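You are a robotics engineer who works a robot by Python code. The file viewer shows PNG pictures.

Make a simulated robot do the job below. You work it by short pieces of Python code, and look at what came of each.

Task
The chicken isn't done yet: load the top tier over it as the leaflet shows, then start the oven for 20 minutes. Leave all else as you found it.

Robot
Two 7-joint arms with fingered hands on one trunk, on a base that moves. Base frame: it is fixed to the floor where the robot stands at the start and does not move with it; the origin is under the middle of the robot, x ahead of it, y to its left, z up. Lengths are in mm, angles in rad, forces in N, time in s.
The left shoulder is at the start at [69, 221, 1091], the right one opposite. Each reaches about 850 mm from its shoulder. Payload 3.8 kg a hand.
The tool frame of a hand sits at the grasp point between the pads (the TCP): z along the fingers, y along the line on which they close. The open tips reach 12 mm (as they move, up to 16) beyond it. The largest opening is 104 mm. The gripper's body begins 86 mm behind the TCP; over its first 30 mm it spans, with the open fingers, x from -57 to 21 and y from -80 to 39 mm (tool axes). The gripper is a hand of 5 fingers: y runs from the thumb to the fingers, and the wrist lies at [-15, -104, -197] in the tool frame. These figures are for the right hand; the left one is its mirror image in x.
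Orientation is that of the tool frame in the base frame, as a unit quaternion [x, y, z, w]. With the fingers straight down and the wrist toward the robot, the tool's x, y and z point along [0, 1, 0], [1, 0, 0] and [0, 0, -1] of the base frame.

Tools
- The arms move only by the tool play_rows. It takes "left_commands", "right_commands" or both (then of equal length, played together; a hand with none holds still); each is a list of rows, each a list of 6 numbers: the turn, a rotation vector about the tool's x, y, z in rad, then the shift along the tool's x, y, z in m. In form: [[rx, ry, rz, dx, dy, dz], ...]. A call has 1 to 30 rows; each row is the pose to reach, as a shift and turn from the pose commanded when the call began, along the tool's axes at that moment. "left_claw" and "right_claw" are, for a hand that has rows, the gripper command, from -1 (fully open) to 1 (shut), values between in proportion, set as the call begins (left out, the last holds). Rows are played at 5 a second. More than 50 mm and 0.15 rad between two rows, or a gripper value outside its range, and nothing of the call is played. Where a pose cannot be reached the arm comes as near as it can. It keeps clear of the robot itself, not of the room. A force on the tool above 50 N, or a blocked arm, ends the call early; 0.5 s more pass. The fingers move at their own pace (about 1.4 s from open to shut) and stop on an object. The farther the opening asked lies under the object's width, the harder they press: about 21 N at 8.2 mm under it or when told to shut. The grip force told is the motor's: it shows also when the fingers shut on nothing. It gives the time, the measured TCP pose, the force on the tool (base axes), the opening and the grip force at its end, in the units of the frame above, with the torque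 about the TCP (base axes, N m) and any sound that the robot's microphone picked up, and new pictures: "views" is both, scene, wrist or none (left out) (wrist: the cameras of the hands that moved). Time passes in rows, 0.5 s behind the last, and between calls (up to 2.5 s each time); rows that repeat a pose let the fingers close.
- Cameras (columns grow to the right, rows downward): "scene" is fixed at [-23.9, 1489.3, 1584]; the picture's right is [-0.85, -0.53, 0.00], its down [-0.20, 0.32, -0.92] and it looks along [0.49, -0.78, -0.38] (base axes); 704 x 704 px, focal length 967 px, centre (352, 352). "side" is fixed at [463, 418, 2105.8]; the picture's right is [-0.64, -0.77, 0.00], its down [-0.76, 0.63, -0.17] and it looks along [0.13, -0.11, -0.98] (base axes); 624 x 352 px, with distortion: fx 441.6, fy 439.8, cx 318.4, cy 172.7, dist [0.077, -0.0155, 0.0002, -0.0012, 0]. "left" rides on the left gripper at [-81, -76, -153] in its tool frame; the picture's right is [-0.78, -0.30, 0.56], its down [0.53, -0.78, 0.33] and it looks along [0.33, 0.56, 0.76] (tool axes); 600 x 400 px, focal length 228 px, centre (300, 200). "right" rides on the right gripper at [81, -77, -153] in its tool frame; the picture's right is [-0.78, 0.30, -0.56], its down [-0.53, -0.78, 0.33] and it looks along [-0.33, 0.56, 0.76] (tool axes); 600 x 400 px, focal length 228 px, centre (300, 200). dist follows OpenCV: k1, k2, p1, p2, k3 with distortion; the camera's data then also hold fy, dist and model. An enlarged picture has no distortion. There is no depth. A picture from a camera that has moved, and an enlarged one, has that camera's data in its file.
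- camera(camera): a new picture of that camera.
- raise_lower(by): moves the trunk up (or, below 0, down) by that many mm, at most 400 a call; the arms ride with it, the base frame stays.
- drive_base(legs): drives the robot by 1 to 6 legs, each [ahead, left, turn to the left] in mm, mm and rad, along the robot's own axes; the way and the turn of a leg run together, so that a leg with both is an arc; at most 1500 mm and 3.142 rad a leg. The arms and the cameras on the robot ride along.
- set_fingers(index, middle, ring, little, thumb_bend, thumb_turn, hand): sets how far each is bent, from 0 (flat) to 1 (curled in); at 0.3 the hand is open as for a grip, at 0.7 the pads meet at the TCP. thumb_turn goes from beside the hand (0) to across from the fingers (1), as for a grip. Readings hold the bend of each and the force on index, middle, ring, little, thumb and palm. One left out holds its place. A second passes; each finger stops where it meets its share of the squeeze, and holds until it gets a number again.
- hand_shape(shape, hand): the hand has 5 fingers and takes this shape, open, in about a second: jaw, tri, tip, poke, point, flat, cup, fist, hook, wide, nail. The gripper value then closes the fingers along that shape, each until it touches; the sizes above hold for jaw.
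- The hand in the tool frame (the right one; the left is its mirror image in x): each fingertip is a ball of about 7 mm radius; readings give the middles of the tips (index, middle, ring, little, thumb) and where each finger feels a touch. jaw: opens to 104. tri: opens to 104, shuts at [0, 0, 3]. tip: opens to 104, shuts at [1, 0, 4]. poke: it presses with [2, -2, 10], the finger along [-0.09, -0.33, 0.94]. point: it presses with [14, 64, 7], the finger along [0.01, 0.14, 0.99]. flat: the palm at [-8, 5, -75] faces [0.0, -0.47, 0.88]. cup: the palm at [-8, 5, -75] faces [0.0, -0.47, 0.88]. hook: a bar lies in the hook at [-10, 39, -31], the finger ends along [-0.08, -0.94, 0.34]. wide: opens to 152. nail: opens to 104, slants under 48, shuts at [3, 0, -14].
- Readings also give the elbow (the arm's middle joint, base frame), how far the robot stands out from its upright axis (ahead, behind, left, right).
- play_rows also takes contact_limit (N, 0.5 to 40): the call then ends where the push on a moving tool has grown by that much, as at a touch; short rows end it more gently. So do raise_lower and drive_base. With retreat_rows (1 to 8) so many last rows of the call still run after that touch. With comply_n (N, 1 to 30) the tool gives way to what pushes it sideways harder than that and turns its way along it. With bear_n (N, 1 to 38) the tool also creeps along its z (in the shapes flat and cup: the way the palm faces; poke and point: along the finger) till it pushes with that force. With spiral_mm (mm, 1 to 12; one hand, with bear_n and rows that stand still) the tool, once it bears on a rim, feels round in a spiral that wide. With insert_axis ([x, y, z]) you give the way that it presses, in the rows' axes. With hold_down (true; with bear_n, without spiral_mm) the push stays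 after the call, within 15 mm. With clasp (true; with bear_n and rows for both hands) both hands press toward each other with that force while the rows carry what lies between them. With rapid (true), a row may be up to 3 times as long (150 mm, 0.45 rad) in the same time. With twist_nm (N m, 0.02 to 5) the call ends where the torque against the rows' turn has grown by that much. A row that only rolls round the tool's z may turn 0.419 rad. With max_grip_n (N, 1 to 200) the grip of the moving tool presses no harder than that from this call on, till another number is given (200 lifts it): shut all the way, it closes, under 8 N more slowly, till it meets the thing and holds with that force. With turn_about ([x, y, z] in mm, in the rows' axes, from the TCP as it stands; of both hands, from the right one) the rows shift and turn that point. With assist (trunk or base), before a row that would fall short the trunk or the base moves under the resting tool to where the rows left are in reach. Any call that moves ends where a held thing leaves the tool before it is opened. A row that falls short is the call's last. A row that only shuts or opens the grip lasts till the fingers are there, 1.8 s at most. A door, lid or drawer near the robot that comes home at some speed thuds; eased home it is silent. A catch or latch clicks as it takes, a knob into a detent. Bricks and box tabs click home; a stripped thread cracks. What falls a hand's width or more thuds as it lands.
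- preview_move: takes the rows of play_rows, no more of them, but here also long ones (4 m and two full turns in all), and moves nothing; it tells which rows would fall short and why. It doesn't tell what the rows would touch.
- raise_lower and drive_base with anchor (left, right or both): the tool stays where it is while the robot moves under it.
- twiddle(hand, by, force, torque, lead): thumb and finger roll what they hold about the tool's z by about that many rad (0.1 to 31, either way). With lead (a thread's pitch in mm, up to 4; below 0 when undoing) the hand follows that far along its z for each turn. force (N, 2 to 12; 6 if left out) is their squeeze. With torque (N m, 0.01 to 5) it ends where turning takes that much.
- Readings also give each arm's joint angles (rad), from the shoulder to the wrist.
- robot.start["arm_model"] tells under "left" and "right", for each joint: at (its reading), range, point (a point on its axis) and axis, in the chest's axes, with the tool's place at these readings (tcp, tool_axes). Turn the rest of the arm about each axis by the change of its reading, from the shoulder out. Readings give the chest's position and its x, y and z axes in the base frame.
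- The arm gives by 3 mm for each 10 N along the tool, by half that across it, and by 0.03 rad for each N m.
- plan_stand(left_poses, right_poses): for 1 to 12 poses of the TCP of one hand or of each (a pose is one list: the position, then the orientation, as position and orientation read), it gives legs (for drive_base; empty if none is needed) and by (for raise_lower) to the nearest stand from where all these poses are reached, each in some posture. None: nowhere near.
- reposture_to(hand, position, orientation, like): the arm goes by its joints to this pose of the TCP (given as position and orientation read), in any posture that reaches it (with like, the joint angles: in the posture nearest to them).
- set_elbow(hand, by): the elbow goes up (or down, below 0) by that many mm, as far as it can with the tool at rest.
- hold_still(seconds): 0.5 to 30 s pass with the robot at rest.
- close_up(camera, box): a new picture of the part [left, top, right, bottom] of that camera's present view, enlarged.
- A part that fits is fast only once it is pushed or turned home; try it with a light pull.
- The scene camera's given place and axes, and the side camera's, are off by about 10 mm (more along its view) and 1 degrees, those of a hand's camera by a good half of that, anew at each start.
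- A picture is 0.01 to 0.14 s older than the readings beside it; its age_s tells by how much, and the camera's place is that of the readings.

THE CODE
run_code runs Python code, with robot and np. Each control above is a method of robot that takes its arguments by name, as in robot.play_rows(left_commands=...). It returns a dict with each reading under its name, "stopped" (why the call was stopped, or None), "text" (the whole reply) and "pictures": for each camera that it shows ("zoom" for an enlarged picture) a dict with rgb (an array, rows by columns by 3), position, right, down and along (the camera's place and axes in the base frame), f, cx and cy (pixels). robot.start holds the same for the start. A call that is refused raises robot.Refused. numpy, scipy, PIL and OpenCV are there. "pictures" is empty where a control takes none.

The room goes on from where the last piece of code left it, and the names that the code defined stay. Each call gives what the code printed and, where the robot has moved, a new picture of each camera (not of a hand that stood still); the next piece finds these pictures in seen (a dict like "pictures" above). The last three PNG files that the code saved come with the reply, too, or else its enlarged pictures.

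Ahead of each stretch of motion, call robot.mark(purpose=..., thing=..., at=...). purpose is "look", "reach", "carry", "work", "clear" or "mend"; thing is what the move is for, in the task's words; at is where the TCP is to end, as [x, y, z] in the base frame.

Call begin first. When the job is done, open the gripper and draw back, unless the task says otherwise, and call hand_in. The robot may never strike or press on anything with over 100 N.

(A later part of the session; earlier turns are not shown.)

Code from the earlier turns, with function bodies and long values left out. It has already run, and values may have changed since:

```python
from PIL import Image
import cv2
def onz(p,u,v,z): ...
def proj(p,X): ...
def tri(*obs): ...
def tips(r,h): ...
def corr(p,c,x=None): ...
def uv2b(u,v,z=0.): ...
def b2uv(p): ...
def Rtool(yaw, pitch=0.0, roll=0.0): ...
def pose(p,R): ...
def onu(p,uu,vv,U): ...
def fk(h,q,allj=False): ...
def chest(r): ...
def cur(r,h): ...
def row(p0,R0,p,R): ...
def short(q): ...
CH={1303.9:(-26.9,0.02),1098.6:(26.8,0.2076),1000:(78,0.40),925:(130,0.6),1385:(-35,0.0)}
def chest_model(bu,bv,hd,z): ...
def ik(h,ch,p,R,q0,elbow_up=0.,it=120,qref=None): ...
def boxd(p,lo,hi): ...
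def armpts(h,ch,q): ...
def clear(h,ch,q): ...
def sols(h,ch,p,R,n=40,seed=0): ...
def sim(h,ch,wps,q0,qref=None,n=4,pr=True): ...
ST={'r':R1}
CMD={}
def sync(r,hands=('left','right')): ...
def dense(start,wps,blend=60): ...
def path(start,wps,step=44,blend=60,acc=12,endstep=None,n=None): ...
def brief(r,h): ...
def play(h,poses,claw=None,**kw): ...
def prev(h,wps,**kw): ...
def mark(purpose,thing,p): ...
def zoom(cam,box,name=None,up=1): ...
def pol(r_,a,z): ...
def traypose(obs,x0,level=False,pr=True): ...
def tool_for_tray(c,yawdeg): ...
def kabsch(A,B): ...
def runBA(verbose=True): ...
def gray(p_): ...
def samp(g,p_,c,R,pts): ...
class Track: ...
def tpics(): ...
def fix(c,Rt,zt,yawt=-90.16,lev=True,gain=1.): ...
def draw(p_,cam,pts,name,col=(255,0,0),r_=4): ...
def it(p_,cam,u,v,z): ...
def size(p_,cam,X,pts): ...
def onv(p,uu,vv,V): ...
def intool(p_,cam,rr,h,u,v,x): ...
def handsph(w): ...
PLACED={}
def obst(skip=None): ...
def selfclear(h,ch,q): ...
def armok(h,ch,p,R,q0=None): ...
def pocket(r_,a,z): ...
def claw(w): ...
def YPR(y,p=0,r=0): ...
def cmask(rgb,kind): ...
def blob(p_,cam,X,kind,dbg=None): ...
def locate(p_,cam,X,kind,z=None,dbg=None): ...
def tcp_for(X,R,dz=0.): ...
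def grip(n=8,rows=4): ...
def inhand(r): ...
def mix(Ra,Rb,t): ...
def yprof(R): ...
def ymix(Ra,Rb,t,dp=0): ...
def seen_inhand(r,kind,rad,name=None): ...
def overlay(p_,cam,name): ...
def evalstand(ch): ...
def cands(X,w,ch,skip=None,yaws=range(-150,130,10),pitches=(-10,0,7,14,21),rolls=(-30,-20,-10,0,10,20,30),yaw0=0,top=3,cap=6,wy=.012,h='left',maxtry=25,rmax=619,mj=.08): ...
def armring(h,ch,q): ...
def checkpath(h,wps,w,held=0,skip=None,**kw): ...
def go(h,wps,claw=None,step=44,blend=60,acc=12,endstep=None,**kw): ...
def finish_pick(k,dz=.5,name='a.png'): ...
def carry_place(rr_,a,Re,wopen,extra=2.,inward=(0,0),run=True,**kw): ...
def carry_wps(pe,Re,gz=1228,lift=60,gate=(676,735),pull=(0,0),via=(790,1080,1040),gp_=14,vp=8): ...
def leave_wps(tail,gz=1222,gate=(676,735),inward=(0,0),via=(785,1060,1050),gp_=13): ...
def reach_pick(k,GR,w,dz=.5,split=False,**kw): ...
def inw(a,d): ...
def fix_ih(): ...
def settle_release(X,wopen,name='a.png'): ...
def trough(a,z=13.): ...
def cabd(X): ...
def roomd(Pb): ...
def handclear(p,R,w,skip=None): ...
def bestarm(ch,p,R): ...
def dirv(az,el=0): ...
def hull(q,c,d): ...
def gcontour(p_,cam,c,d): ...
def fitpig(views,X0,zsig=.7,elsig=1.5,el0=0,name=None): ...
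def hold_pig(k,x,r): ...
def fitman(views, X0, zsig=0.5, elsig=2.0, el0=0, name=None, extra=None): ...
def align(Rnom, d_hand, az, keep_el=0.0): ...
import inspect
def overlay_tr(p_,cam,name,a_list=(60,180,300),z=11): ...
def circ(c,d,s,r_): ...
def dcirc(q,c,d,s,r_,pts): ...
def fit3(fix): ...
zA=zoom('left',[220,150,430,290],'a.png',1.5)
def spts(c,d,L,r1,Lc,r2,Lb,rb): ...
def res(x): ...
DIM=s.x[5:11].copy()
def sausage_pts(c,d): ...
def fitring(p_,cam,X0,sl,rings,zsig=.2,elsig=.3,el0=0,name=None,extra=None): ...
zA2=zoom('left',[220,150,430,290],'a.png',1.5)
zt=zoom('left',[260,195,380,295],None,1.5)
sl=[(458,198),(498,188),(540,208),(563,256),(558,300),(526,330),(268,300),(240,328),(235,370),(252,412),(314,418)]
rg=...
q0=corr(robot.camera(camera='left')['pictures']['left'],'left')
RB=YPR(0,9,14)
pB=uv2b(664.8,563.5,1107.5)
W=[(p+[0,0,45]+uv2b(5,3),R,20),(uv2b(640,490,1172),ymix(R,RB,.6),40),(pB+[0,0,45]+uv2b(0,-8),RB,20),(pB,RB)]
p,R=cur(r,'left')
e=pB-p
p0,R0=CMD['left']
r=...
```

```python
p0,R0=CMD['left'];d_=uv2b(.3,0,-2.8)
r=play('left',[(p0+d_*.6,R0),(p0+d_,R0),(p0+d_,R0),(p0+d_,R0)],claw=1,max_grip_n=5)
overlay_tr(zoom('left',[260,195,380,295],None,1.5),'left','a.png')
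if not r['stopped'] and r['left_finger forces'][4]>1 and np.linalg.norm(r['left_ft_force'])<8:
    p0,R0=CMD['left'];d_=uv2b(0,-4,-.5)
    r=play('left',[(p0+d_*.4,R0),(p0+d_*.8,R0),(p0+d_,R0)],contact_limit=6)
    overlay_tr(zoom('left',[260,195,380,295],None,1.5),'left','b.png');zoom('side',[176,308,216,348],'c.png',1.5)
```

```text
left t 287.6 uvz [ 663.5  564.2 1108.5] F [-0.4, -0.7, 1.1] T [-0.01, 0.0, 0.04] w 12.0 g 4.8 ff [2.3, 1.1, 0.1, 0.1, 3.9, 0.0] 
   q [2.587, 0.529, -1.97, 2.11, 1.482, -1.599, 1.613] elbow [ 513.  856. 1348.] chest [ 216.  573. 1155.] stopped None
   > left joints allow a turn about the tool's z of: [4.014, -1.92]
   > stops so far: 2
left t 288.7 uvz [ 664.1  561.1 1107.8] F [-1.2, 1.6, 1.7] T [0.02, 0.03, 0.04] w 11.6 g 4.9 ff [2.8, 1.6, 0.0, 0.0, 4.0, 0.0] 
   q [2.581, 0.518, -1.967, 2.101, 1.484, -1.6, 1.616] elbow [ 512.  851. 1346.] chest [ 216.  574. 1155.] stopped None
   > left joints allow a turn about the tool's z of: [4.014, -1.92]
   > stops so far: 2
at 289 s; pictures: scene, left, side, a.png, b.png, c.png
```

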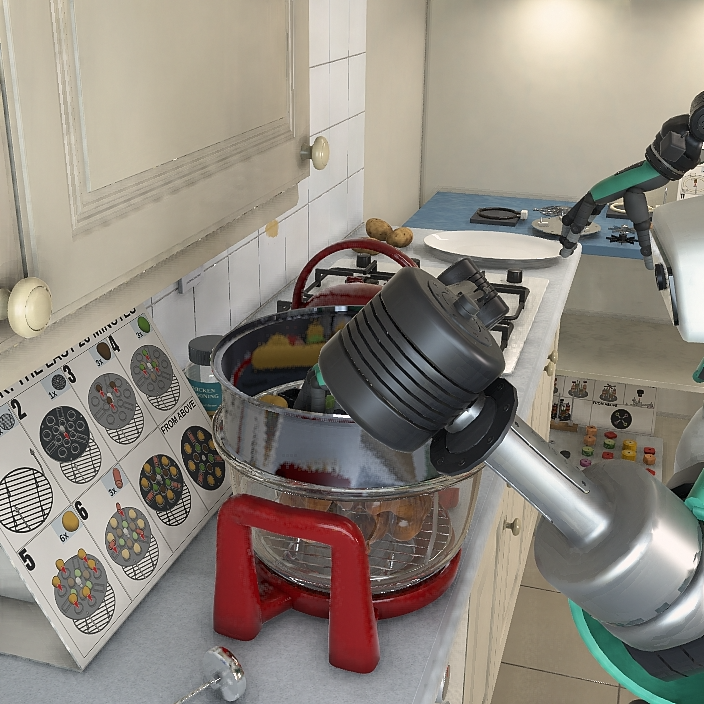

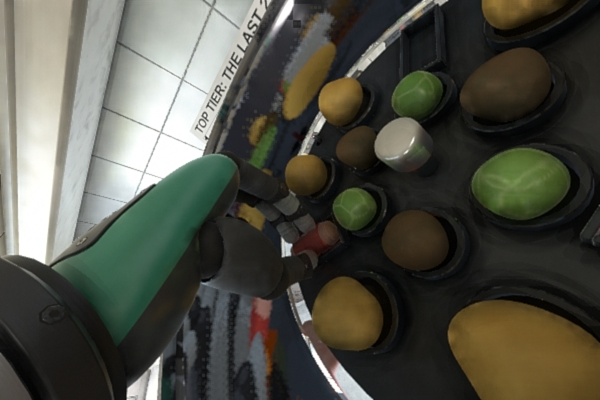

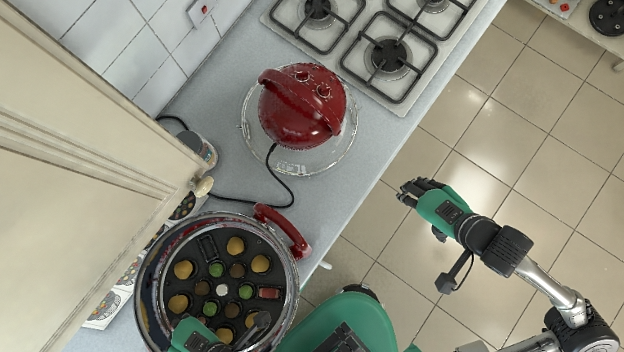

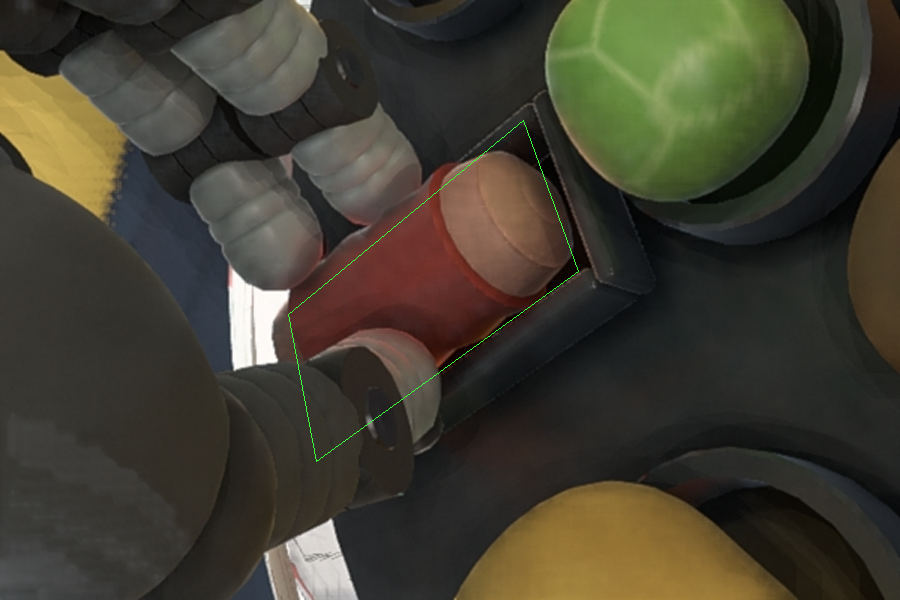

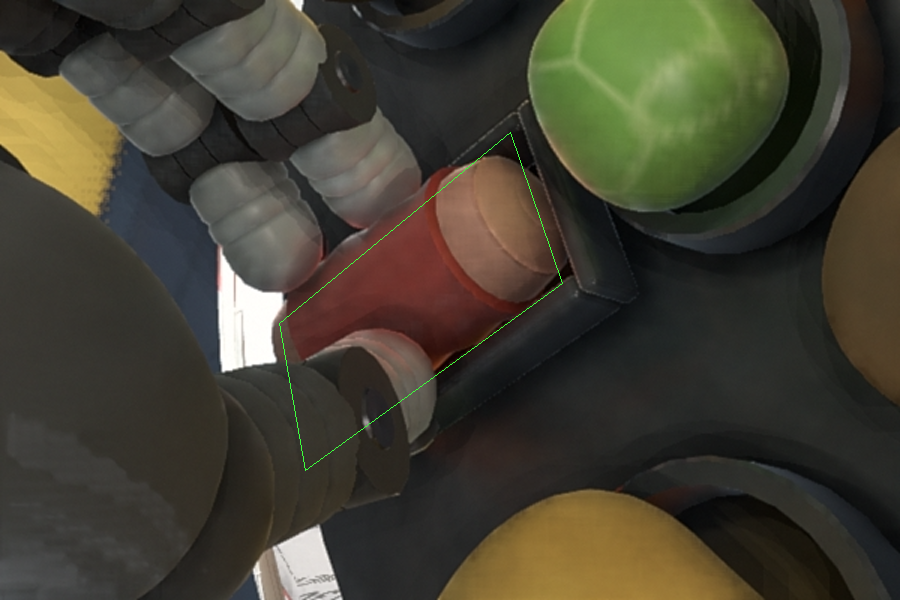

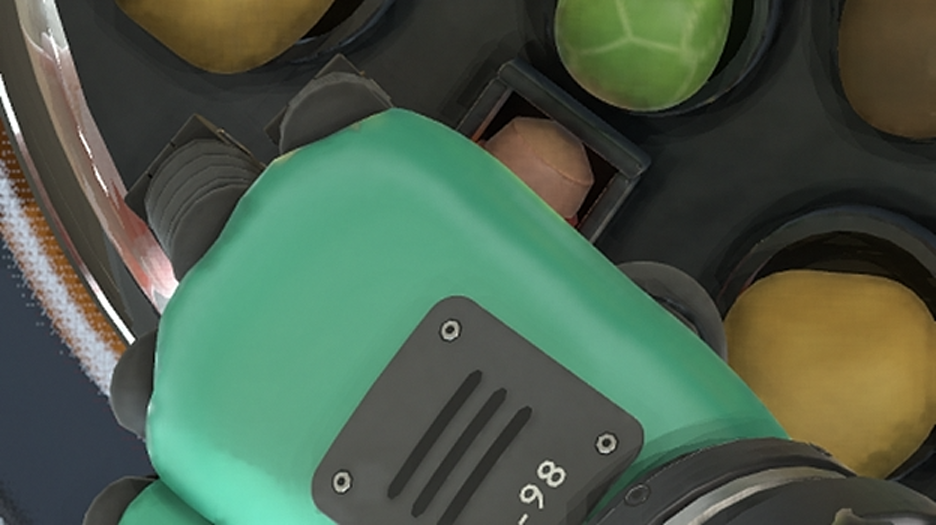

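```python
mark('clear','pig in blanket',CMD['left'][0])
r=play('left',[CMD['left']],claw=claw(28))
overlay_tr(zoom('left',[260,195,380,295],None,1.5),'left','a.png')
for i,s_ in enumerate((-13,0,13)): PLACED['gB%d'%i]=[664.5,561+s_,1096.5,10.6]
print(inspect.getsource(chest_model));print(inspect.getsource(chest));print(r['text'])
```

```text
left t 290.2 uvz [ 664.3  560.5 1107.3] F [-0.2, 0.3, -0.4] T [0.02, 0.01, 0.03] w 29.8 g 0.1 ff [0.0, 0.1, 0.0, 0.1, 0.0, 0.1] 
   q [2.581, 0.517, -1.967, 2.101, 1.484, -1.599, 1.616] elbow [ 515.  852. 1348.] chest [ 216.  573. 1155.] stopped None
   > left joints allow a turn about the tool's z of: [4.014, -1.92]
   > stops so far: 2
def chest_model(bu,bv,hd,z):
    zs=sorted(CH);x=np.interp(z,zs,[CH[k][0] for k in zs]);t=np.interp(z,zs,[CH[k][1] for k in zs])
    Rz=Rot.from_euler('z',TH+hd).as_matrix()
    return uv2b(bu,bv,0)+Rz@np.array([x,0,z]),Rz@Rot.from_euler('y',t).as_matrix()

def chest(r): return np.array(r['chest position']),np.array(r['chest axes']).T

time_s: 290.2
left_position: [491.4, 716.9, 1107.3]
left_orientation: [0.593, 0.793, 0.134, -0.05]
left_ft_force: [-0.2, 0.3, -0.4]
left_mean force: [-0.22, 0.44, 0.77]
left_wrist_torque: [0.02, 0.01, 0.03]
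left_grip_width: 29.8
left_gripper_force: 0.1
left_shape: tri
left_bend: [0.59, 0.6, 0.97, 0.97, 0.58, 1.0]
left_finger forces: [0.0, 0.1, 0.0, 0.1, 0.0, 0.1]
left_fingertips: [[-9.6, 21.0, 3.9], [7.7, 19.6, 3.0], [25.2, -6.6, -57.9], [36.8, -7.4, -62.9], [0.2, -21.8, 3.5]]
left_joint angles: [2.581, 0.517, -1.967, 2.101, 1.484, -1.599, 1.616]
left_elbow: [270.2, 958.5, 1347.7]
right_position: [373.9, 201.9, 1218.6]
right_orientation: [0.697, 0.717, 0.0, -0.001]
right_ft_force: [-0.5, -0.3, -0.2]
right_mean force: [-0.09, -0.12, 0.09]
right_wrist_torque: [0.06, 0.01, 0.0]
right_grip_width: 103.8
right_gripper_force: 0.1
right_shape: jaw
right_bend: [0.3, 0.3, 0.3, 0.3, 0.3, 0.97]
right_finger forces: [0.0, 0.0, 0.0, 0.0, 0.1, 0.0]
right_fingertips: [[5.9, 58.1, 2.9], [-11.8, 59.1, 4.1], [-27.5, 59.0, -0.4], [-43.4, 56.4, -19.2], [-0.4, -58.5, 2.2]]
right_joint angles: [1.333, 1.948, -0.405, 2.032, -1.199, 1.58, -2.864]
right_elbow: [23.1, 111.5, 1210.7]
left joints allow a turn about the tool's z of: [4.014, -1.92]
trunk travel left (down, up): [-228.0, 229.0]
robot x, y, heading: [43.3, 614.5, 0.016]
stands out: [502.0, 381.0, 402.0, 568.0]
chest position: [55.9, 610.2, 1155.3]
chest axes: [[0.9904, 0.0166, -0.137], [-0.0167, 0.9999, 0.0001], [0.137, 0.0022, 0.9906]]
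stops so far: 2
at 290 s; pictures: scene, left, side, a.png
```

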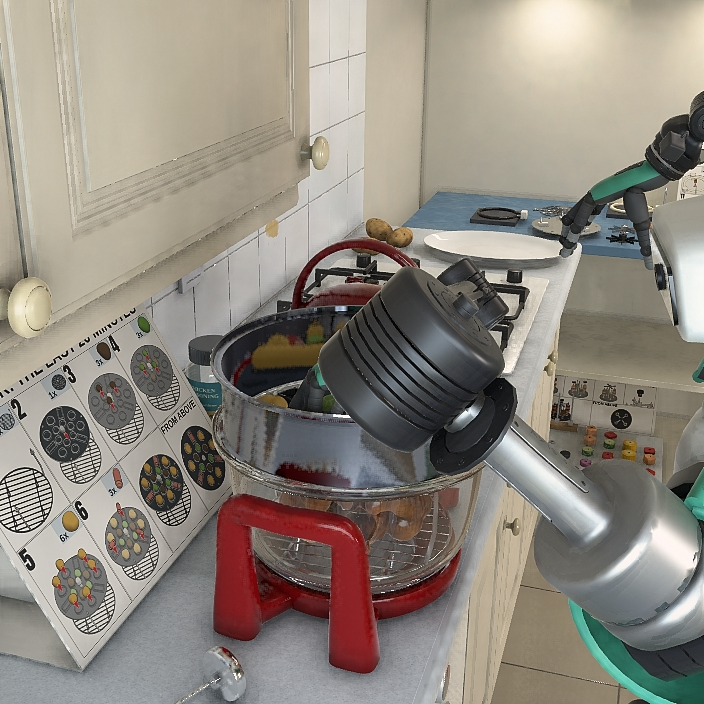

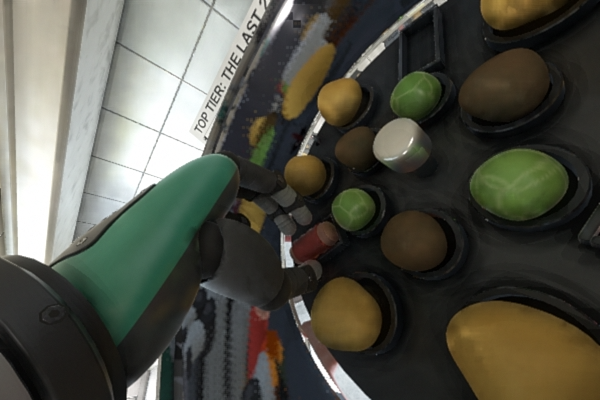

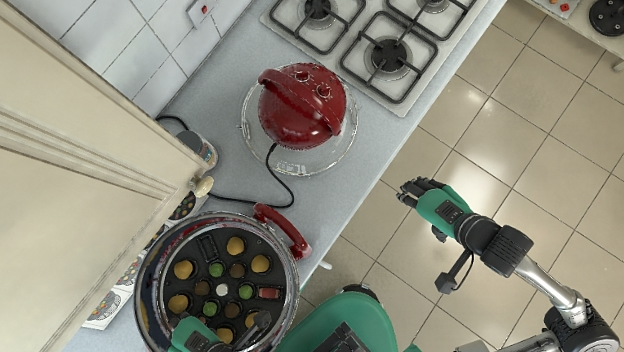

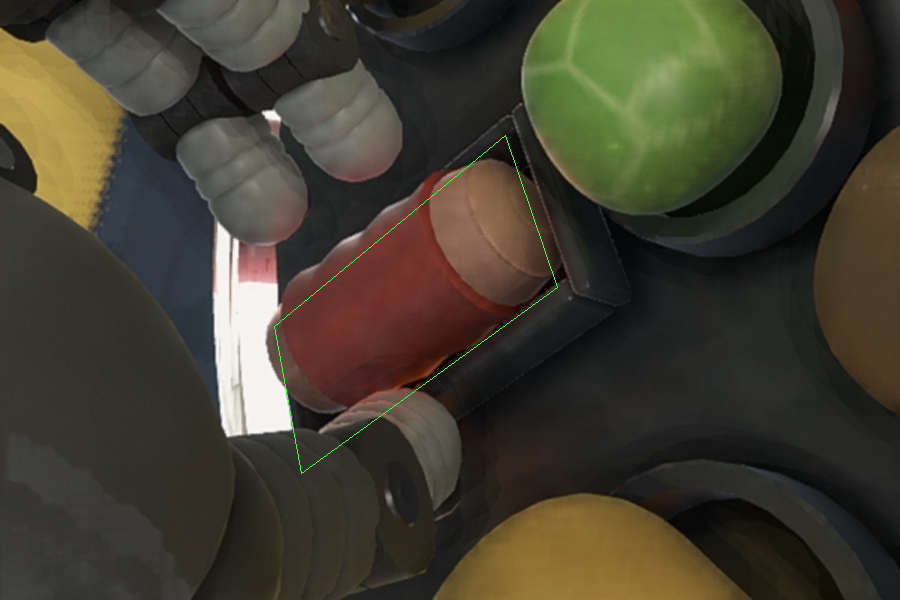

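```python
zt=zoom('left',[260,195,380,295],None,1.5)
sl=[(440,171),(488,158),(520,172),(283,303),(267,335),(275,375),(300,403),(325,412),(352,234)]
rg=[(-DIM[4],DIM[5],[(440,171),(421,190),(425,230),(445,275),(475,305),(510,318)]),(DIM[4],DIM[5],[(283,303),(281,335),(295,370),(320,395),(345,405)]),(-DIM[2],DIM[3],[(478,162),(466,185),(475,225),(505,262),(545,274)])]
x=fitring(zt,'left',[664,561,1097,90],sl,rg,zsig=10,elsig=10,extra=lambda c,d:[(b2uv(c)[0]-665)/1])
print({k:np.round(v,3).tolist() for k,v in sorted(CH.items())})
# rim corner points from the two views over pig A
for nm,pic,pts in(('zA',zA,[(560,104),(625,68),(665,62),(690,72),(760,168),(880,320),(365,207)]),('zA2',zA2,[(520,14),(300,135),(690,10),(790,155),(880,272)])):
    q_=corr(pic,'left');print(nm,[b2uv(onz(q_,*pt,926)).round().tolist()[:2] for pt in pts])
for nm,pic,pts in(('zA inner',zA,[(560,122),(365,232),(720,150),(860,335)]),):
    q_=corr(pic,'left');print(nm,[b2uv(onz(q_,*pt,917)).round().tolist()[:2] for pt in pts])
for z in (1060,1100,1130,1155):
  for hd in (-14.5,-25,-35):
    c_=chest_model(205,581,np.radians(hd),z);sh=c_[0]+c_[1]@np.array([39.7,221,0]);o=[]
    for pi_,ty,tz in((20,59,3.5),(25,59,3.5),(30,59,3.5),(20,68,2),(25,68,2)):
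        best=min((np.linalg.norm(uv2b(909,1360,934)+YPR(y,pi_,0)@(np.array([15,-104,-197])-[0,ty,tz])-sh),y) for y in range(10,60,5));o.append((pi_,ty,round(best[0]),best[1]))
    print(z,hd,b2uv(sh).round(),o)
```

```text
fit [ 664.5  556.9 1098.4   86.    -1.6] rms 0.44
{925: [130.0, 0.6], 1000: [78.0, 0.4], 1098.6: [26.8, 0.208], 1102.0: [28.5, 0.204], 1183.0: [2.0, 0.106], 1303.9: [-26.9, 0.02], 1385: [-35.0, 0.0]}
zA [[883.0, 1391.0], [903.0, 1391.0], [912.0, 1386.0], [915.0, 1379.0], [914.0, 1341.0], [915.0, 1295.0], [822.0, 1391.0]]
zA2 [[885.0, 1390.0], [822.0, 1389.0], [916.0, 1363.0], [915.0, 1316.0], [915.0, 1286.0]]
zA inner [[881.0, 1394.0], [818.0, 1391.0], [911.0, 1359.0], [912.0, 1298.0]]
1060 -14.5 [ 343.  774. 1049.] [(20, 59, 593, 50), (25, 59, 582, 50), (30, 59, 574, 50), (20, 68, 585, 50), (25, 68, 575, 50)]
1060 -25 [ 375.  745. 1049.] [(20, 59, 592, 55), (25, 59, 581, 55), (30, 59, 573, 55), (20, 68, 584, 55), (25, 68, 574, 55)]
1060 -35 [ 401.  713. 1049.] [(20, 59, 600, 55), (25, 59, 589, 55), (30, 59, 581, 55), (20, 68, 592, 55), (25, 68, 582, 55)]
1100 -14.5 [ 325.  778. 1092.] [(20, 59, 603, 50), (25, 59, 593, 50), (30, 59, 586, 50), (20, 68, 595, 50), (25, 68, 586, 50)]
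1100 -25 [ 359.  753. 1092.] [(20, 59, 598, 50), (25, 59, 588, 50), (30, 59, 581, 50), (20, 68, 590, 50), (25, 68, 581, 50)]
1100 -35 [ 386.  724. 1092.] [(20, 59, 602, 55), (25, 59, 592, 55), (30, 59, 585, 55), (20, 68, 594, 55), (25, 68, 585, 55)]
1130 -14.5 [ 317.  780. 1123.] [(20, 59, 609, 50), (25, 59, 601, 50), (30, 59, 595, 50), (20, 68, 602, 50), (25, 68, 594, 50)]
1130 -25 [ 351.  757. 1123.] [(20, 59, 602, 50), (25, 59, 594, 50), (30, 59, 588, 50), (20, 68, 595, 50), (25, 68, 587, 50)]
1130 -35 [ 380.  728. 1123.] [(20, 59, 604, 55), (25, 59, 596, 55), (30, 59, 590, 55), (20, 68, 597, 55), (25, 68, 589, 55)]
1155 -14.5 [ 309.  782. 1149.] [(20, 59, 616, 50), (25, 59, 609, 50), (30, 59, 604, 45), (20, 68, 609, 50), (25, 68, 602, 50)]
1155 -25 [ 344.  760. 1149.] [(20, 59, 608, 50), (25, 59, 600, 50), (30, 59, 595, 50), (20, 68, 600, 50), (25, 68, 594, 50)]
1155 -35 [ 373.  733. 1149.] [(20, 59, 608, 55), (25, 59, 601, 55), (30, 59, 596, 55), (20, 68, 601, 55), (25, 68, 594, 55)]
at 290 s; pictures: 398_zoom.png
```

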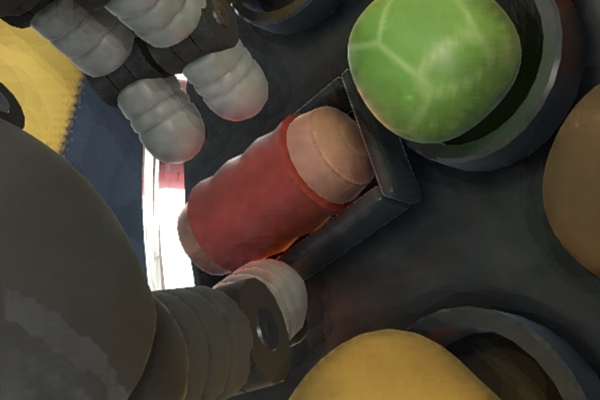

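```python
ch=chest(ST['r']);sh=ch[0]+ch[1]@np.array([39.7,221,0]);print(b2uv(sh))
ti=np.array([-8.5,64,2.2]);tmid=np.array([8.5,68,3.]);tm=(ti+tmid)/2;T0=uv2b(914,1369,935)
for y in (25,32,40):
  for pi_ in (21,25,29):
    for ro in (0,6,12):
        R=YPR(y,pi_,ro);p=T0-R@tm;d=b2uv(R@(tmid-ti));b=bestarm(ch,p,R)
        print((y,pi_,ro),'reach',round(np.linalg.norm(p+R@[15,-104,-197]-sh)),'row',round(np.degrees(np.arctan2(d[1],d[0]))),'dz',d[2].round(1),b and b[:2])
```

```text
[ 309.312  777.596 1149.883]
(25, 21, 0) reach 646 row 102 dz 0.7 None
(25, 21, 6) reach 637 row 104 dz 2.3 None
(25, 21, 12) reach 629 row 106 dz 4.0 None
(25, 25, 0) reach 642 row 102 dz 1.0 None
(25, 25, 6) reach 632 row 104 dz 2.6 None
(25, 25, 12) reach 624 row 107 dz 4.2 None
(25, 29, 0) reach 638 row 102 dz 1.2 None
(25, 29, 6) reach 629 row 105 dz 2.8 None
(25, 29, 12) reach 621 row 108 dz 4.3 (0.33, array([ 1.09,  1.26, -1.1 ,  0.36,  1.98, -0.2 , -0.57]))
(32, 21, 0) reach 634 row 109 dz 0.7 None
(32, 21, 6) reach 627 row 111 dz 2.3 None
(32, 21, 12) reach 623 row 113 dz 4.0 (0.25, array([ 1.47,  1.19, -1.77,  0.28,  1.79, -0.35, -0.04]))
(32, 25, 0) reach 629 row 109 dz 1.0 None
(32, 25, 6) reach 622 row 111 dz 2.6 (0.28, array([ 1.19,  1.23, -1.1 ,  0.31,  1.67, -0.32, -0.25]))
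(32, 25, 12) reach 618 row 114 dz 4.2 (0.43, array([ 1.36,  1.29, -1.57,  0.46,  1.33, -0.27,  0.34]))
(32, 29, 0) reach 625 row 109 dz 1.2 None
(32, 29, 6) reach 619 row 112 dz 2.8 (0.4, array([ 1.22,  1.3 , -1.43,  0.44,  1.81, -0.16, -0.09]))
(32, 29, 12) reach 614 row 115 dz 4.3 (0.5, array([ 1.36,  1.32, -1.68,  0.54,  0.97, -0.19,  0.8 ]))
(40, 21, 0) reach 625 row 117 dz 0.7 None
(40, 21, 6) reach 622 row 119 dz 2.3 (0.28, array([ 1.38,  1.19, -1.41,  0.31,  1.35, -0.42,  0.26]))
(40, 21, 12) reach 621 row 121 dz 4.0 (0.31, array([ 1.49,  1.18, -1.74,  0.35,  1.26, -0.43,  0.51]))
(40, 25, 0) reach 619 row 117 dz 1.0 (0.38, array([ 1.36,  1.28, -1.59,  0.42,  1.64, -0.26,  0.23]))
(40, 25, 6) reach 617 row 119 dz 2.6 (0.45, array([ 1.4 ,  1.28, -1.62,  0.48,  1.18, -0.32,  0.64]))
(40, 25, 12) reach 616 row 122 dz 4.2 (0.46, array([ 1.48,  1.25, -1.77,  0.5 ,  0.97, -0.39,  0.85]))
(40, 29, 0) reach 616 row 117 dz 1.2 (0.47, array([ 1.38,  1.31, -1.72,  0.51,  1.34, -0.15,  0.64]))
(40, 29, 6) reach 613 row 120 dz 2.8 (0.52, array([ 1.37,  1.31, -1.67,  0.56,  0.84, -0.26,  1.03]))
(40, 29, 12) reach 612 row 123 dz 4.3 (0.53, array([ 1.41,  1.28, -1.71,  0.57,  0.67, -0.37,  1.15]))
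at 290 s; pictures: none, as the robot has not moved
```

```python
zz=zoom('scene',[540,160,690,290],None,1.3);q_=corr(zz,'scene');im=zz['rgb'].copy();p,R=cur(ST['r'],'right')
for y in range(-80,121,20):
    P=proj(q_,np.array([p+R@[6,y,-120],p+R@[6,y,20]]));cv2.line(im,tuple(P[0].astype(int)),tuple(P[1].astype(int)),(255,255,0) if y else (255,0,0),1)
for z in range(-120,21,20):
    P=proj(q_,np.array([p+R@[6,-80,z],p+R@[6,120,z]]));cv2.line(im,tuple(P[0].astype(int)),tuple(P[1].astype(int)),(255,255,0) if z else (255,0,0),1)
Image.fromarray(im).save('a.png')
zoom('side',[250,230,470,352],'b.png',1.5)
```

```text
at 290 s; pictures: a.png, b.png
```

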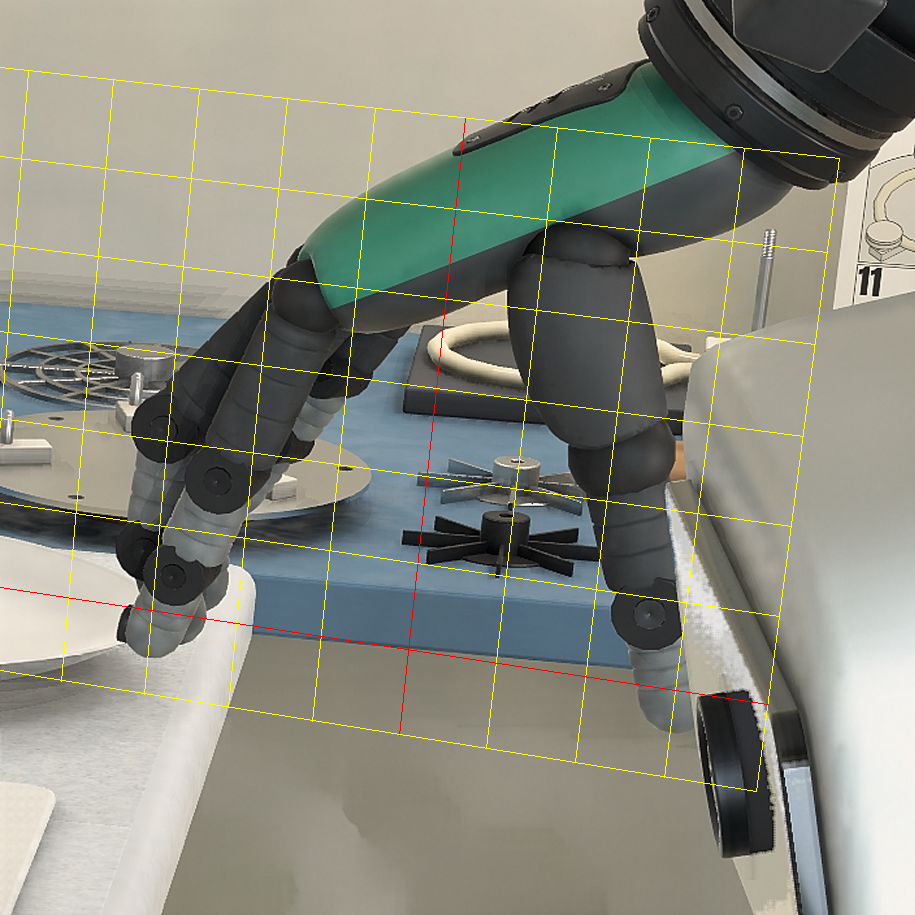

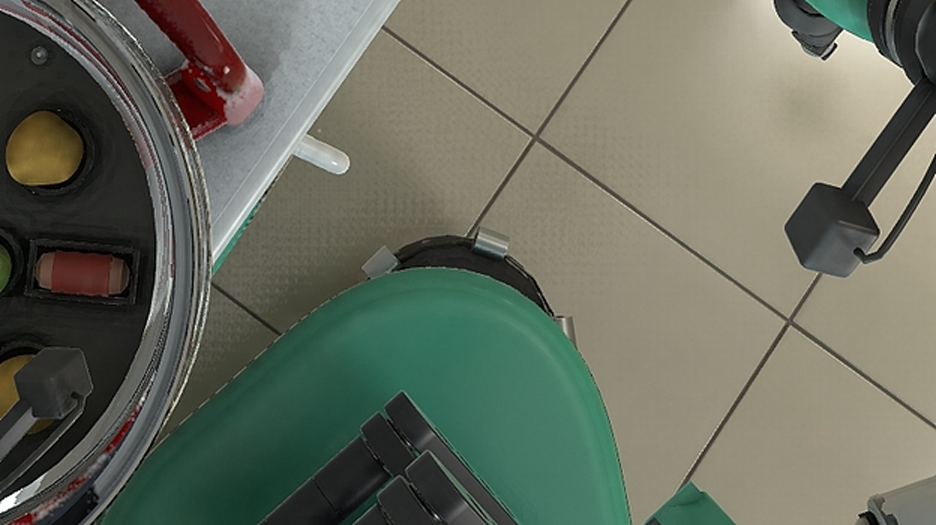

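```python
ti=np.array([-8.5,43,4.5]);tmid=np.array([8.5,46,4.5]);tm=(ti+tmid)/2;T0=uv2b(913,1367,935)
c0=chest_model(205,581,np.radians(-14.5),1155);off=ch[0]-c0[0];print(off)
for z in (1100,1075):
  c_=chest_model(205,581,np.radians(-14.5),z);c_=(c_[0]+off,c_[1]);sh=c_[0]+c_[1]@np.array([39.7,221,0])
  for y,pi_,ro in ((35,30,6),(40,30,0),(40,30,6),(45,30,0),(40,35,0),(40,35,6),(45,35,0),(35,35,6)):
        R=YPR(y,pi_,ro);p=T0-R@tm;d=b2uv(R@(tmid-ti));b=bestarm(c_,p,R)
        print(z,(y,pi_,ro),'reach',round(np.linalg.norm(p+R@[15,-104,-197]-sh)),'row',round(np.degrees(np.arctan2(d[1],d[0]))),'dz',d[2].round(1),b)
```

```text
[ 1.524 -4.566  0.3  ]
1100 (35, 30, 6) reach 612 row 119 dz 3.0 (0.54, array([ 1.57,  1.39, -1.56,  0.57,  1.31, -0.29,  0.34]), 281, 229, 240)
1100 (40, 30, 0) reach 612 row 121 dz 1.5 (0.53, array([ 1.64,  1.39, -1.67,  0.57,  1.36, -0.28,  0.43]), 281, 230, 240)
1100 (40, 30, 6) reach 609 row 124 dz 3.0 (0.58, array([ 1.66,  1.39, -1.68,  0.62,  0.98, -0.35,  0.74]), 280, 226, 240)
1100 (45, 30, 0) reach 609 row 126 dz 1.5 (0.58, array([ 1.65,  1.39, -1.67,  0.62,  1.  , -0.35,  0.82]), 280, 226, 240)
1100 (40, 35, 0) reach 607 row 122 dz 1.7 (0.62, array([ 1.56,  1.43, -1.66,  0.65,  0.89, -0.18,  0.94]), 283, 251, 240)
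1100 (40, 35, 6) reach 604 row 125 dz 3.2 (0.66, array([ 1.53,  1.42, -1.6 ,  0.7 ,  0.6 , -0.31,  1.15]), 283, 247, 240)
1100 (45, 35, 0) reach 604 row 127 dz 1.7 (0.66, array([ 1.53,  1.42, -1.59,  0.7 ,  0.61, -0.31,  1.22]), 283, 248, 240)
1100 (35, 35, 6) reach 607 row 120 dz 3.2 (0.62, array([ 1.57,  1.43, -1.67,  0.65,  0.87, -0.18,  0.88]), 283, 251, 240)
1075 (35, 30, 6) reach 605 row 119 dz 3.0 (0.64, array([ 1.69,  1.47, -1.55,  0.67,  1.22, -0.35,  0.36]), 285, 229, 230)
1075 (40, 30, 0) reach 605 row 121 dz 1.5 (0.64, array([ 1.69,  1.47, -1.54,  0.67,  1.24, -0.35,  0.44]), 285, 230, 230)
1075 (40, 30, 6) reach 602 row 124 dz 3.0 (0.68, array([ 1.77,  1.46, -1.63,  0.72,  0.95, -0.42,  0.68]), 285, 226, 230)
1075 (45, 30, 0) reach 602 row 126 dz 1.5 (0.68, array([ 1.76,  1.46, -1.63,  0.72,  0.96, -0.42,  0.77]), 285, 226, 230)
1075 (40, 35, 0) reach 599 row 122 dz 1.7 (0.72, array([ 1.67,  1.51, -1.62,  0.75,  0.93, -0.25,  0.82]), 287, 251, 230)
1075 (40, 35, 6) reach 596 row 125 dz 3.2 (0.76, array([ 1.67,  1.5 , -1.6 ,  0.79,  0.65, -0.36,  1.02]), 286, 247, 230)
1075 (45, 35, 0) reach 595 row 127 dz 1.7 (0.76, array([ 1.67,  1.5 , -1.6 ,  0.79,  0.66, -0.36,  1.11]), 286, 248, 230)
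1075 (35, 35, 6) reach 599 row 120 dz 3.2 (0.72, array([ 1.68,  1.51, -1.62,  0.75,  0.92, -0.25,  0.75]), 287, 251, 230)
at 290 s; pictures: none, as the robot has not moved
```

```python
RK=YPR(40,32,0);hov=uv2b(890,1345,1040)-RK@tm
p,R=CMD['left'];W=leave_wps([(hov,RK)],inward=inw(180,40),via=(780,1040,1075))
W[3]=(W[3][0],ymix(R,RK,.6,0),W[3][2]);W[2]=(W[2][0],YPR(0,16,12),W[2][2])
print([ (b2uv(w[0]).round().tolist(),np.round(yprof(w[1])).tolist()) for w in W])
ok=checkpath('left',W,30)
if ok:
    mark('reach','pig in blanket',T0-RK@tm);r=go('left',W)
```

```text
[([667.0, 555.0, 1148.0], [-0.0, 9.0, 14.0]), ([667.0, 521.0, 1214.0], [1.0, 14.0, 14.0]), ([676.0, 735.0, 1222.0], [-0.0, 16.0, 12.0]), ([780.0, 1040.0, 1075.0], [24.0, 23.0, 6.0]), ([859.0, 1319.0, 1020.0], [40.0, 32.0, 0.0])]
{'counter': (94, 25), 'cab': (83, 11), 'knobs': (99, 10), 'ring': (15, 0), 'items': (3, 0), 'handleL': (59, 0), 'sill': (82, 25), 'self': (67, 4), 'armcab': (72, 9), 'armring': (64, 0), 'ik': (0, 25)}
26 rows: every row is in reach
left t 295.8 uvz [ 853.4 1320.  1019.9] F [-0.6, 0.8, 0.0] T [-0.01, -0.02, -0.02] w 29.7 g 0.1 ff [0.1, 0.1, 0.0, 0.1, 0.0, 0.0] 
   q [2.365, 1.593, -2.264, 0.946, 0.869, -0.449, 0.768] elbow [ 407. 1056. 1145.] chest [ 216.  576. 1155.] stopped None
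   > left joints allow a turn about the tool's z of: [0.0, -1.222]
   > stops so far: 2
at 296 s; pictures: scene, left, side
```

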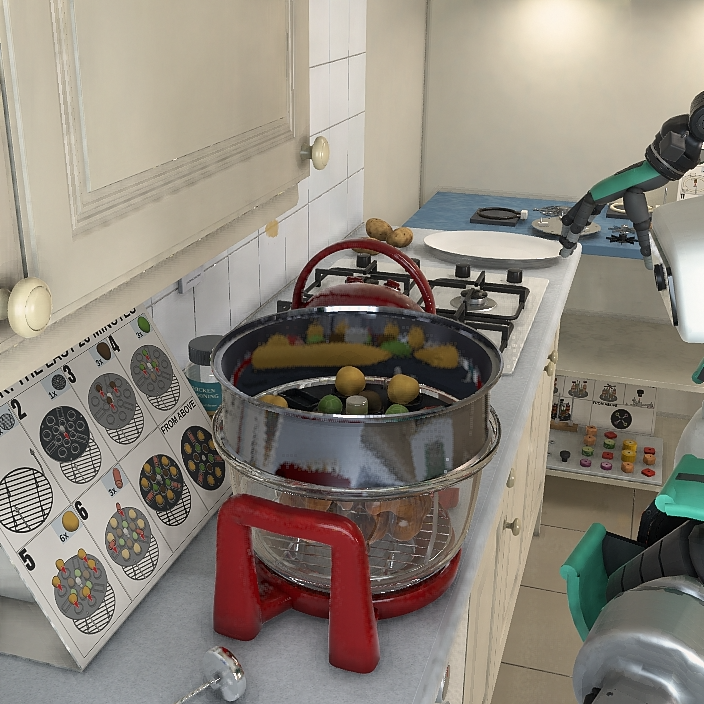

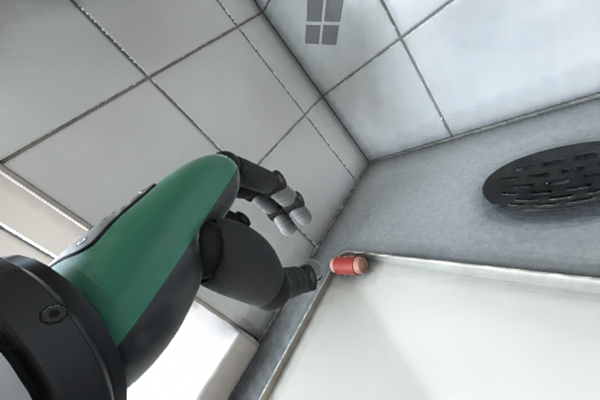

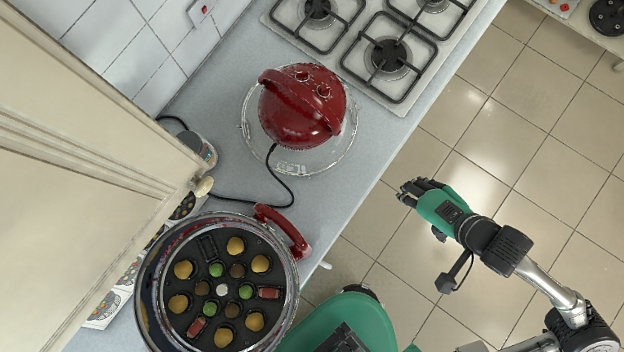

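```python
zC1=zoom('left',[300,225,400,300],None,1.5)
r=robot.set_fingers(index=.42,middle=.41,thumb_bend=.1,thumb_turn=.1,hand='left');ST['r']=r
print(r['left_bend'],r['left_fingertips'],b2uv(tips(r,'left')).round())
Tz=b2uv(tips(r,'left'))[:,2].min()
if Tz-58>950:
    r=robot.raise_lower(by=-58);sync(r);brief(r,'left');print(b2uv(tips(r,'left')).round())
zC2=zoom('left',[220,150,430,290],'a.png',1.5)
```

```text
[0.48, 0.51, 0.95, 0.96, 0.4, 0.97] [[-5.0, 35.1, 4.5], [11.3, 30.5, 4.9], [25.8, -7.0, -54.6], [37.0, -7.5, -61.5], [-4.2, -49.3, 2.7]] [[ 884. 1338. 1034.]
 [ 871. 1348. 1031.]
 [ 813. 1319. 1062.]
 [ 803. 1324. 1068.]
 [ 827. 1292.  991.]]
at 297 s; pictures: scene, left, side, a.png
```

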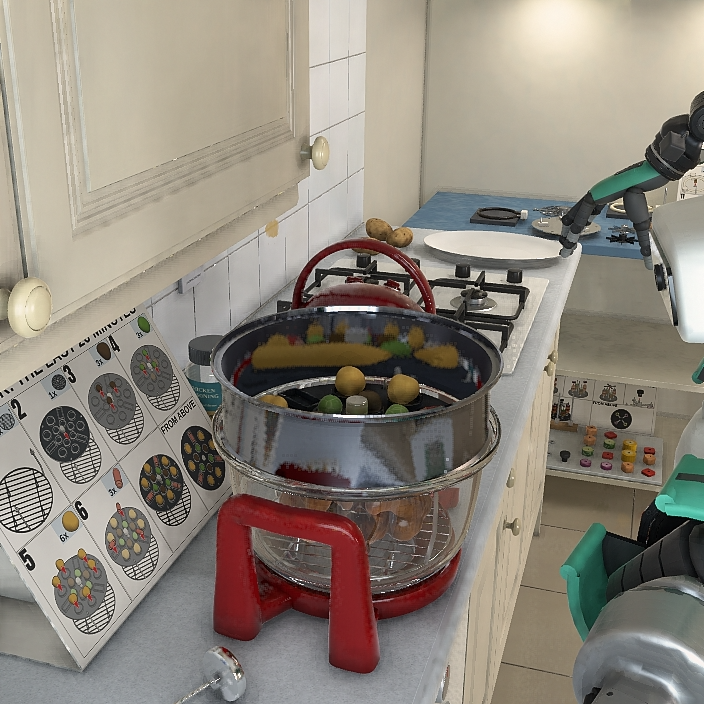

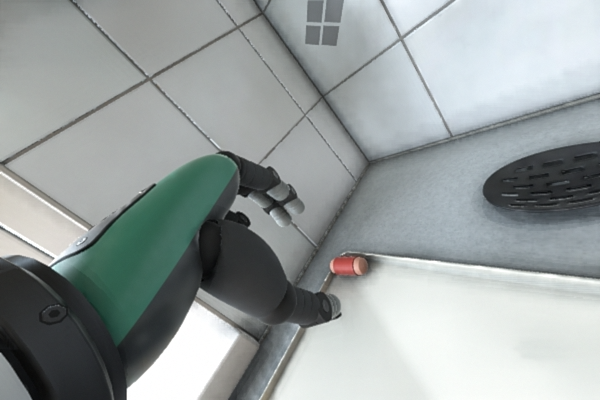

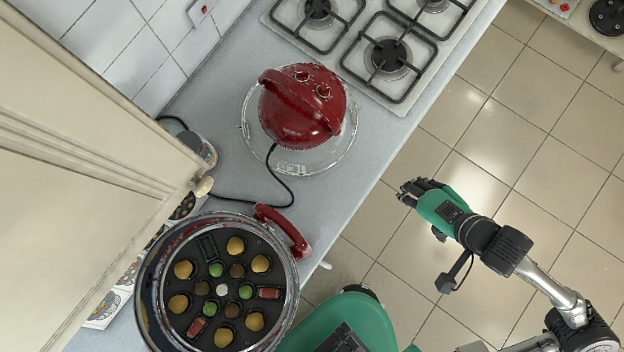

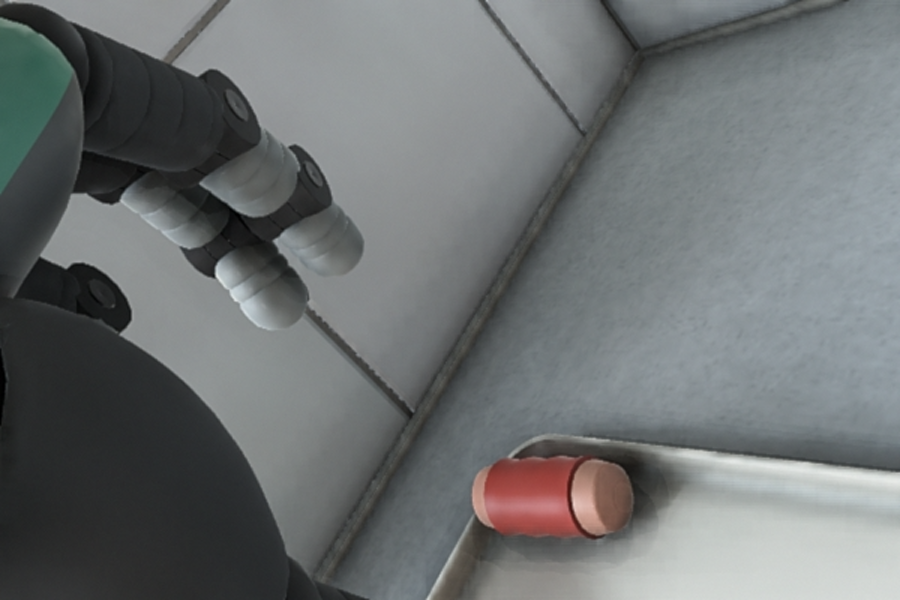

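```python
print(r['text'][-700:])
r=robot.hold_still(seconds=.5);ST['r']=r
print(r['time_s'],r['left_bend'],r['left_fingertips'],r['left_finger forces'],b2uv(tips(r,'left')).round())
```

```text
_wrist_torque: [0.01, -0.01, 0.0]
right_grip_width: 103.8
right_gripper_force: 0.1
right_shape: jaw
right_bend: [0.3, 0.3, 0.3, 0.3, 0.3, 0.97]
right_finger forces: [0.0, 0.1, 0.1, 0.0, 0.0, 0.0]
right_fingertips: [[5.9, 58.1, 2.9], [-11.8, 59.1, 4.1], [-27.5, 59.0, -0.4], [-43.4, 56.4, -19.2], [-0.4, -58.5, 2.2]]
right_joint angles: [1.323, 1.957, -0.398, 2.032, -1.192, 1.573, -2.868]
right_elbow: [23.5, 112.2, 1215.6]
trunk travel left (down, up): [-228.0, 229.0]
robot x, y, heading: [43.3, 614.5, 0.016]
stands out: [478.0, 381.0, 928.0, 567.0]
chest position: [55.3, 612.3, 1155.0]
chest axes: [[0.9904, 0.0166, -0.1374], [-0.0167, 0.9999, -0.0001], [0.1374, 0.0024, 0.9905]]
stops so far: 2
297.6 [0.44, 0.47, 0.95, 0.96, 0.37, 0.95] [[-5.7, 40.0, 4.9], [11.0, 35.6, 4.7], [25.8, -7.0, -54.6], [37.0, -7.5, -61.5], [-6.3, -57.8, 1.7]] [0.1, 0.0, 0.1, 0.1, 0.1, 0.1] [[ 888. 1340. 1036.]
 [ 874. 1350. 1034.]
 [ 813. 1319. 1062.]
 [ 803. 1324. 1068.]
 [ 823. 1286.  988.]]
at 298 s; pictures: scene, left, side
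```

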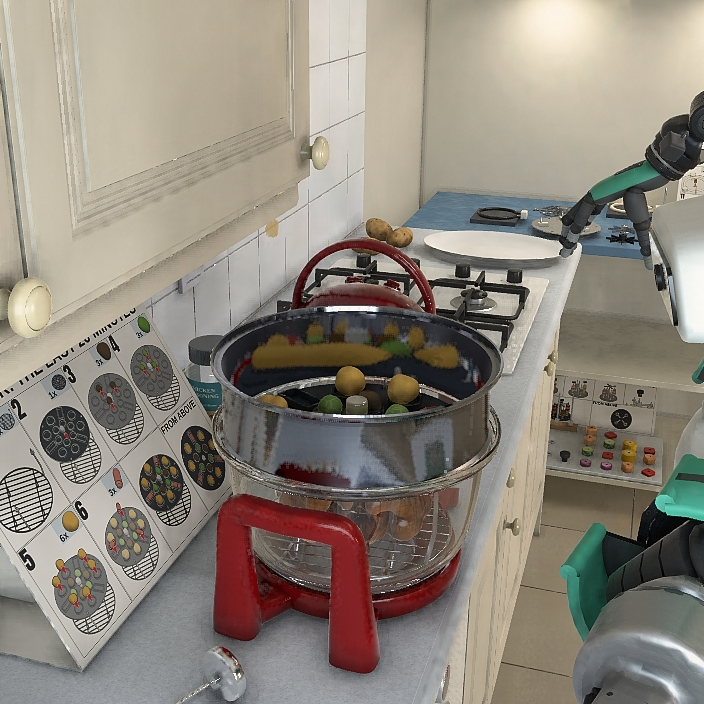

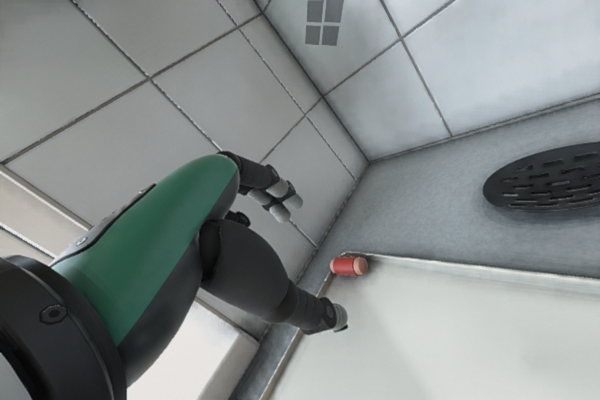

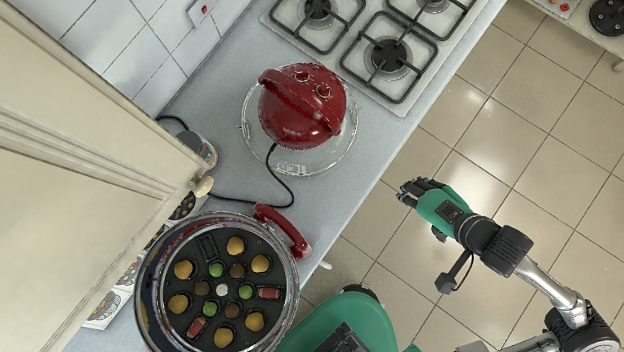

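```python
p0,R0=CMD['left'];d_=uv2b(5,2,-3)
r=play('left',[(p0+d_*.35,R0),(p0+d_*.7,R0),(p0+d_,R0)],max_grip_n=200)
print(r['time_s'],r['left_bend'],r['left_fingertips'],b2uv(tips(r,'left')).round())
```

```text
left t 298.7 uvz [ 861.6 1322.2 1018. ] F [0.2, 0.2, 0.0] T [0.01, 0.0, 0.0] w 109.1 g 0.1 ff [0.0, 0.0, 0.0, 0.0, 0.1, 0.1] 
   q [2.332, 1.55, -2.288, 0.899, 0.913, -0.417, 0.78] elbow [ 416. 1052. 1154.] chest [ 216.  576. 1155.] stopped None
   > left joints allow a turn about the tool's z of: [0.0, -1.047]
   > stops so far: 2
298.7 [0.42, 0.41, 0.95, 0.96, 0.1, 0.78] [[-6.1, 43.4, 4.2], [10.4, 45.6, 4.4], [25.8, -7.0, -54.6], [37.0, -7.5, -61.5], [-36.4, -76.4, -10.7]] [[ 896. 1342. 1037.]
 [ 887. 1356. 1038.]
 [ 819. 1319. 1061.]
 [ 808. 1325. 1067.]
 [ 830. 1249.  986.]]
at 299 s; pictures: scene, left, side
```

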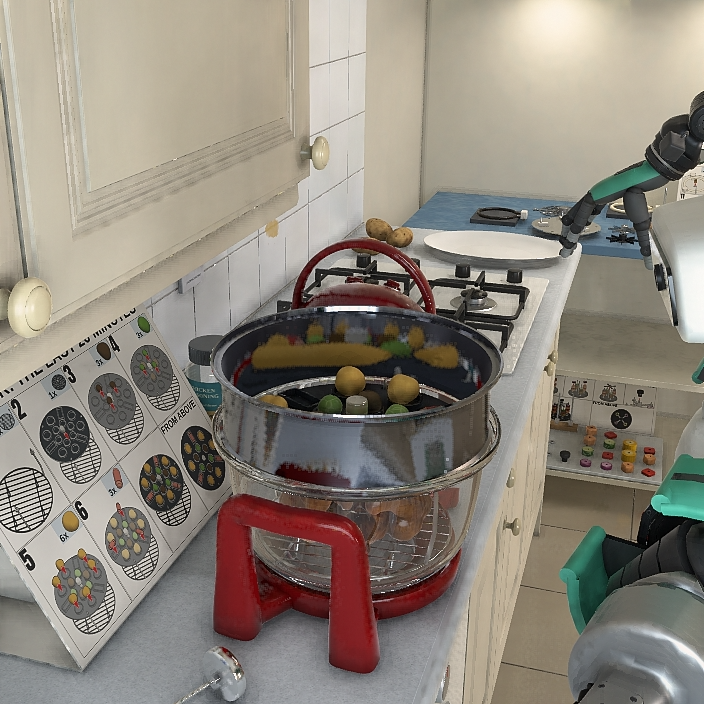

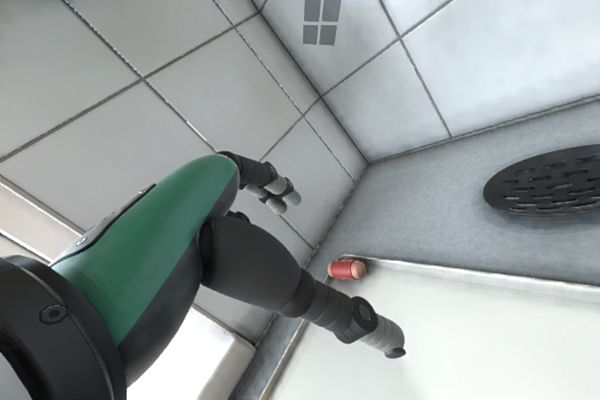

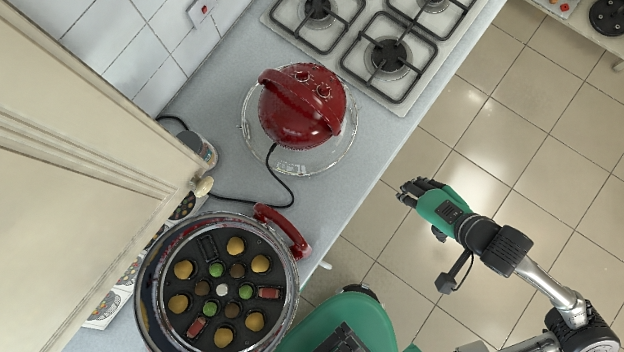

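```python
r=robot.hold_still(seconds=.5);ST['r']=r
print(r['time_s'],r['left_bend'],r['left_fingertips'],r['left_finger forces'],b2uv(tips(r,'left')).round())
Tz=b2uv(tips(r,'left'))[:,2].min()
if Tz-58>950:
    r=robot.raise_lower(by=-58);sync(r);brief(r,'left');print(r['left_bend'],r['left_fingertips'],b2uv(tips(r,'left')).round())
zC2=zoom('left',[220,150,430,290],'a.png',1.5)
```

```text
299.2 [0.42, 0.41, 0.95, 0.96, 0.09, 0.71] [[-6.1, 43.4, 4.2], [10.4, 45.6, 4.4], [25.8, -7.0, -54.6], [37.0, -7.5, -61.5], [-51.1, -74.8, -17.4]] [0.0, 0.0, 0.0, 0.0, 0.1, 0.0] [[ 896. 1342. 1037.]
 [ 887. 1356. 1039.]
 [ 819. 1320. 1061.]
 [ 808. 1326. 1067.]
 [ 838. 1237.  993.]]
at 299 s; pictures: scene, left, side, a.png
```

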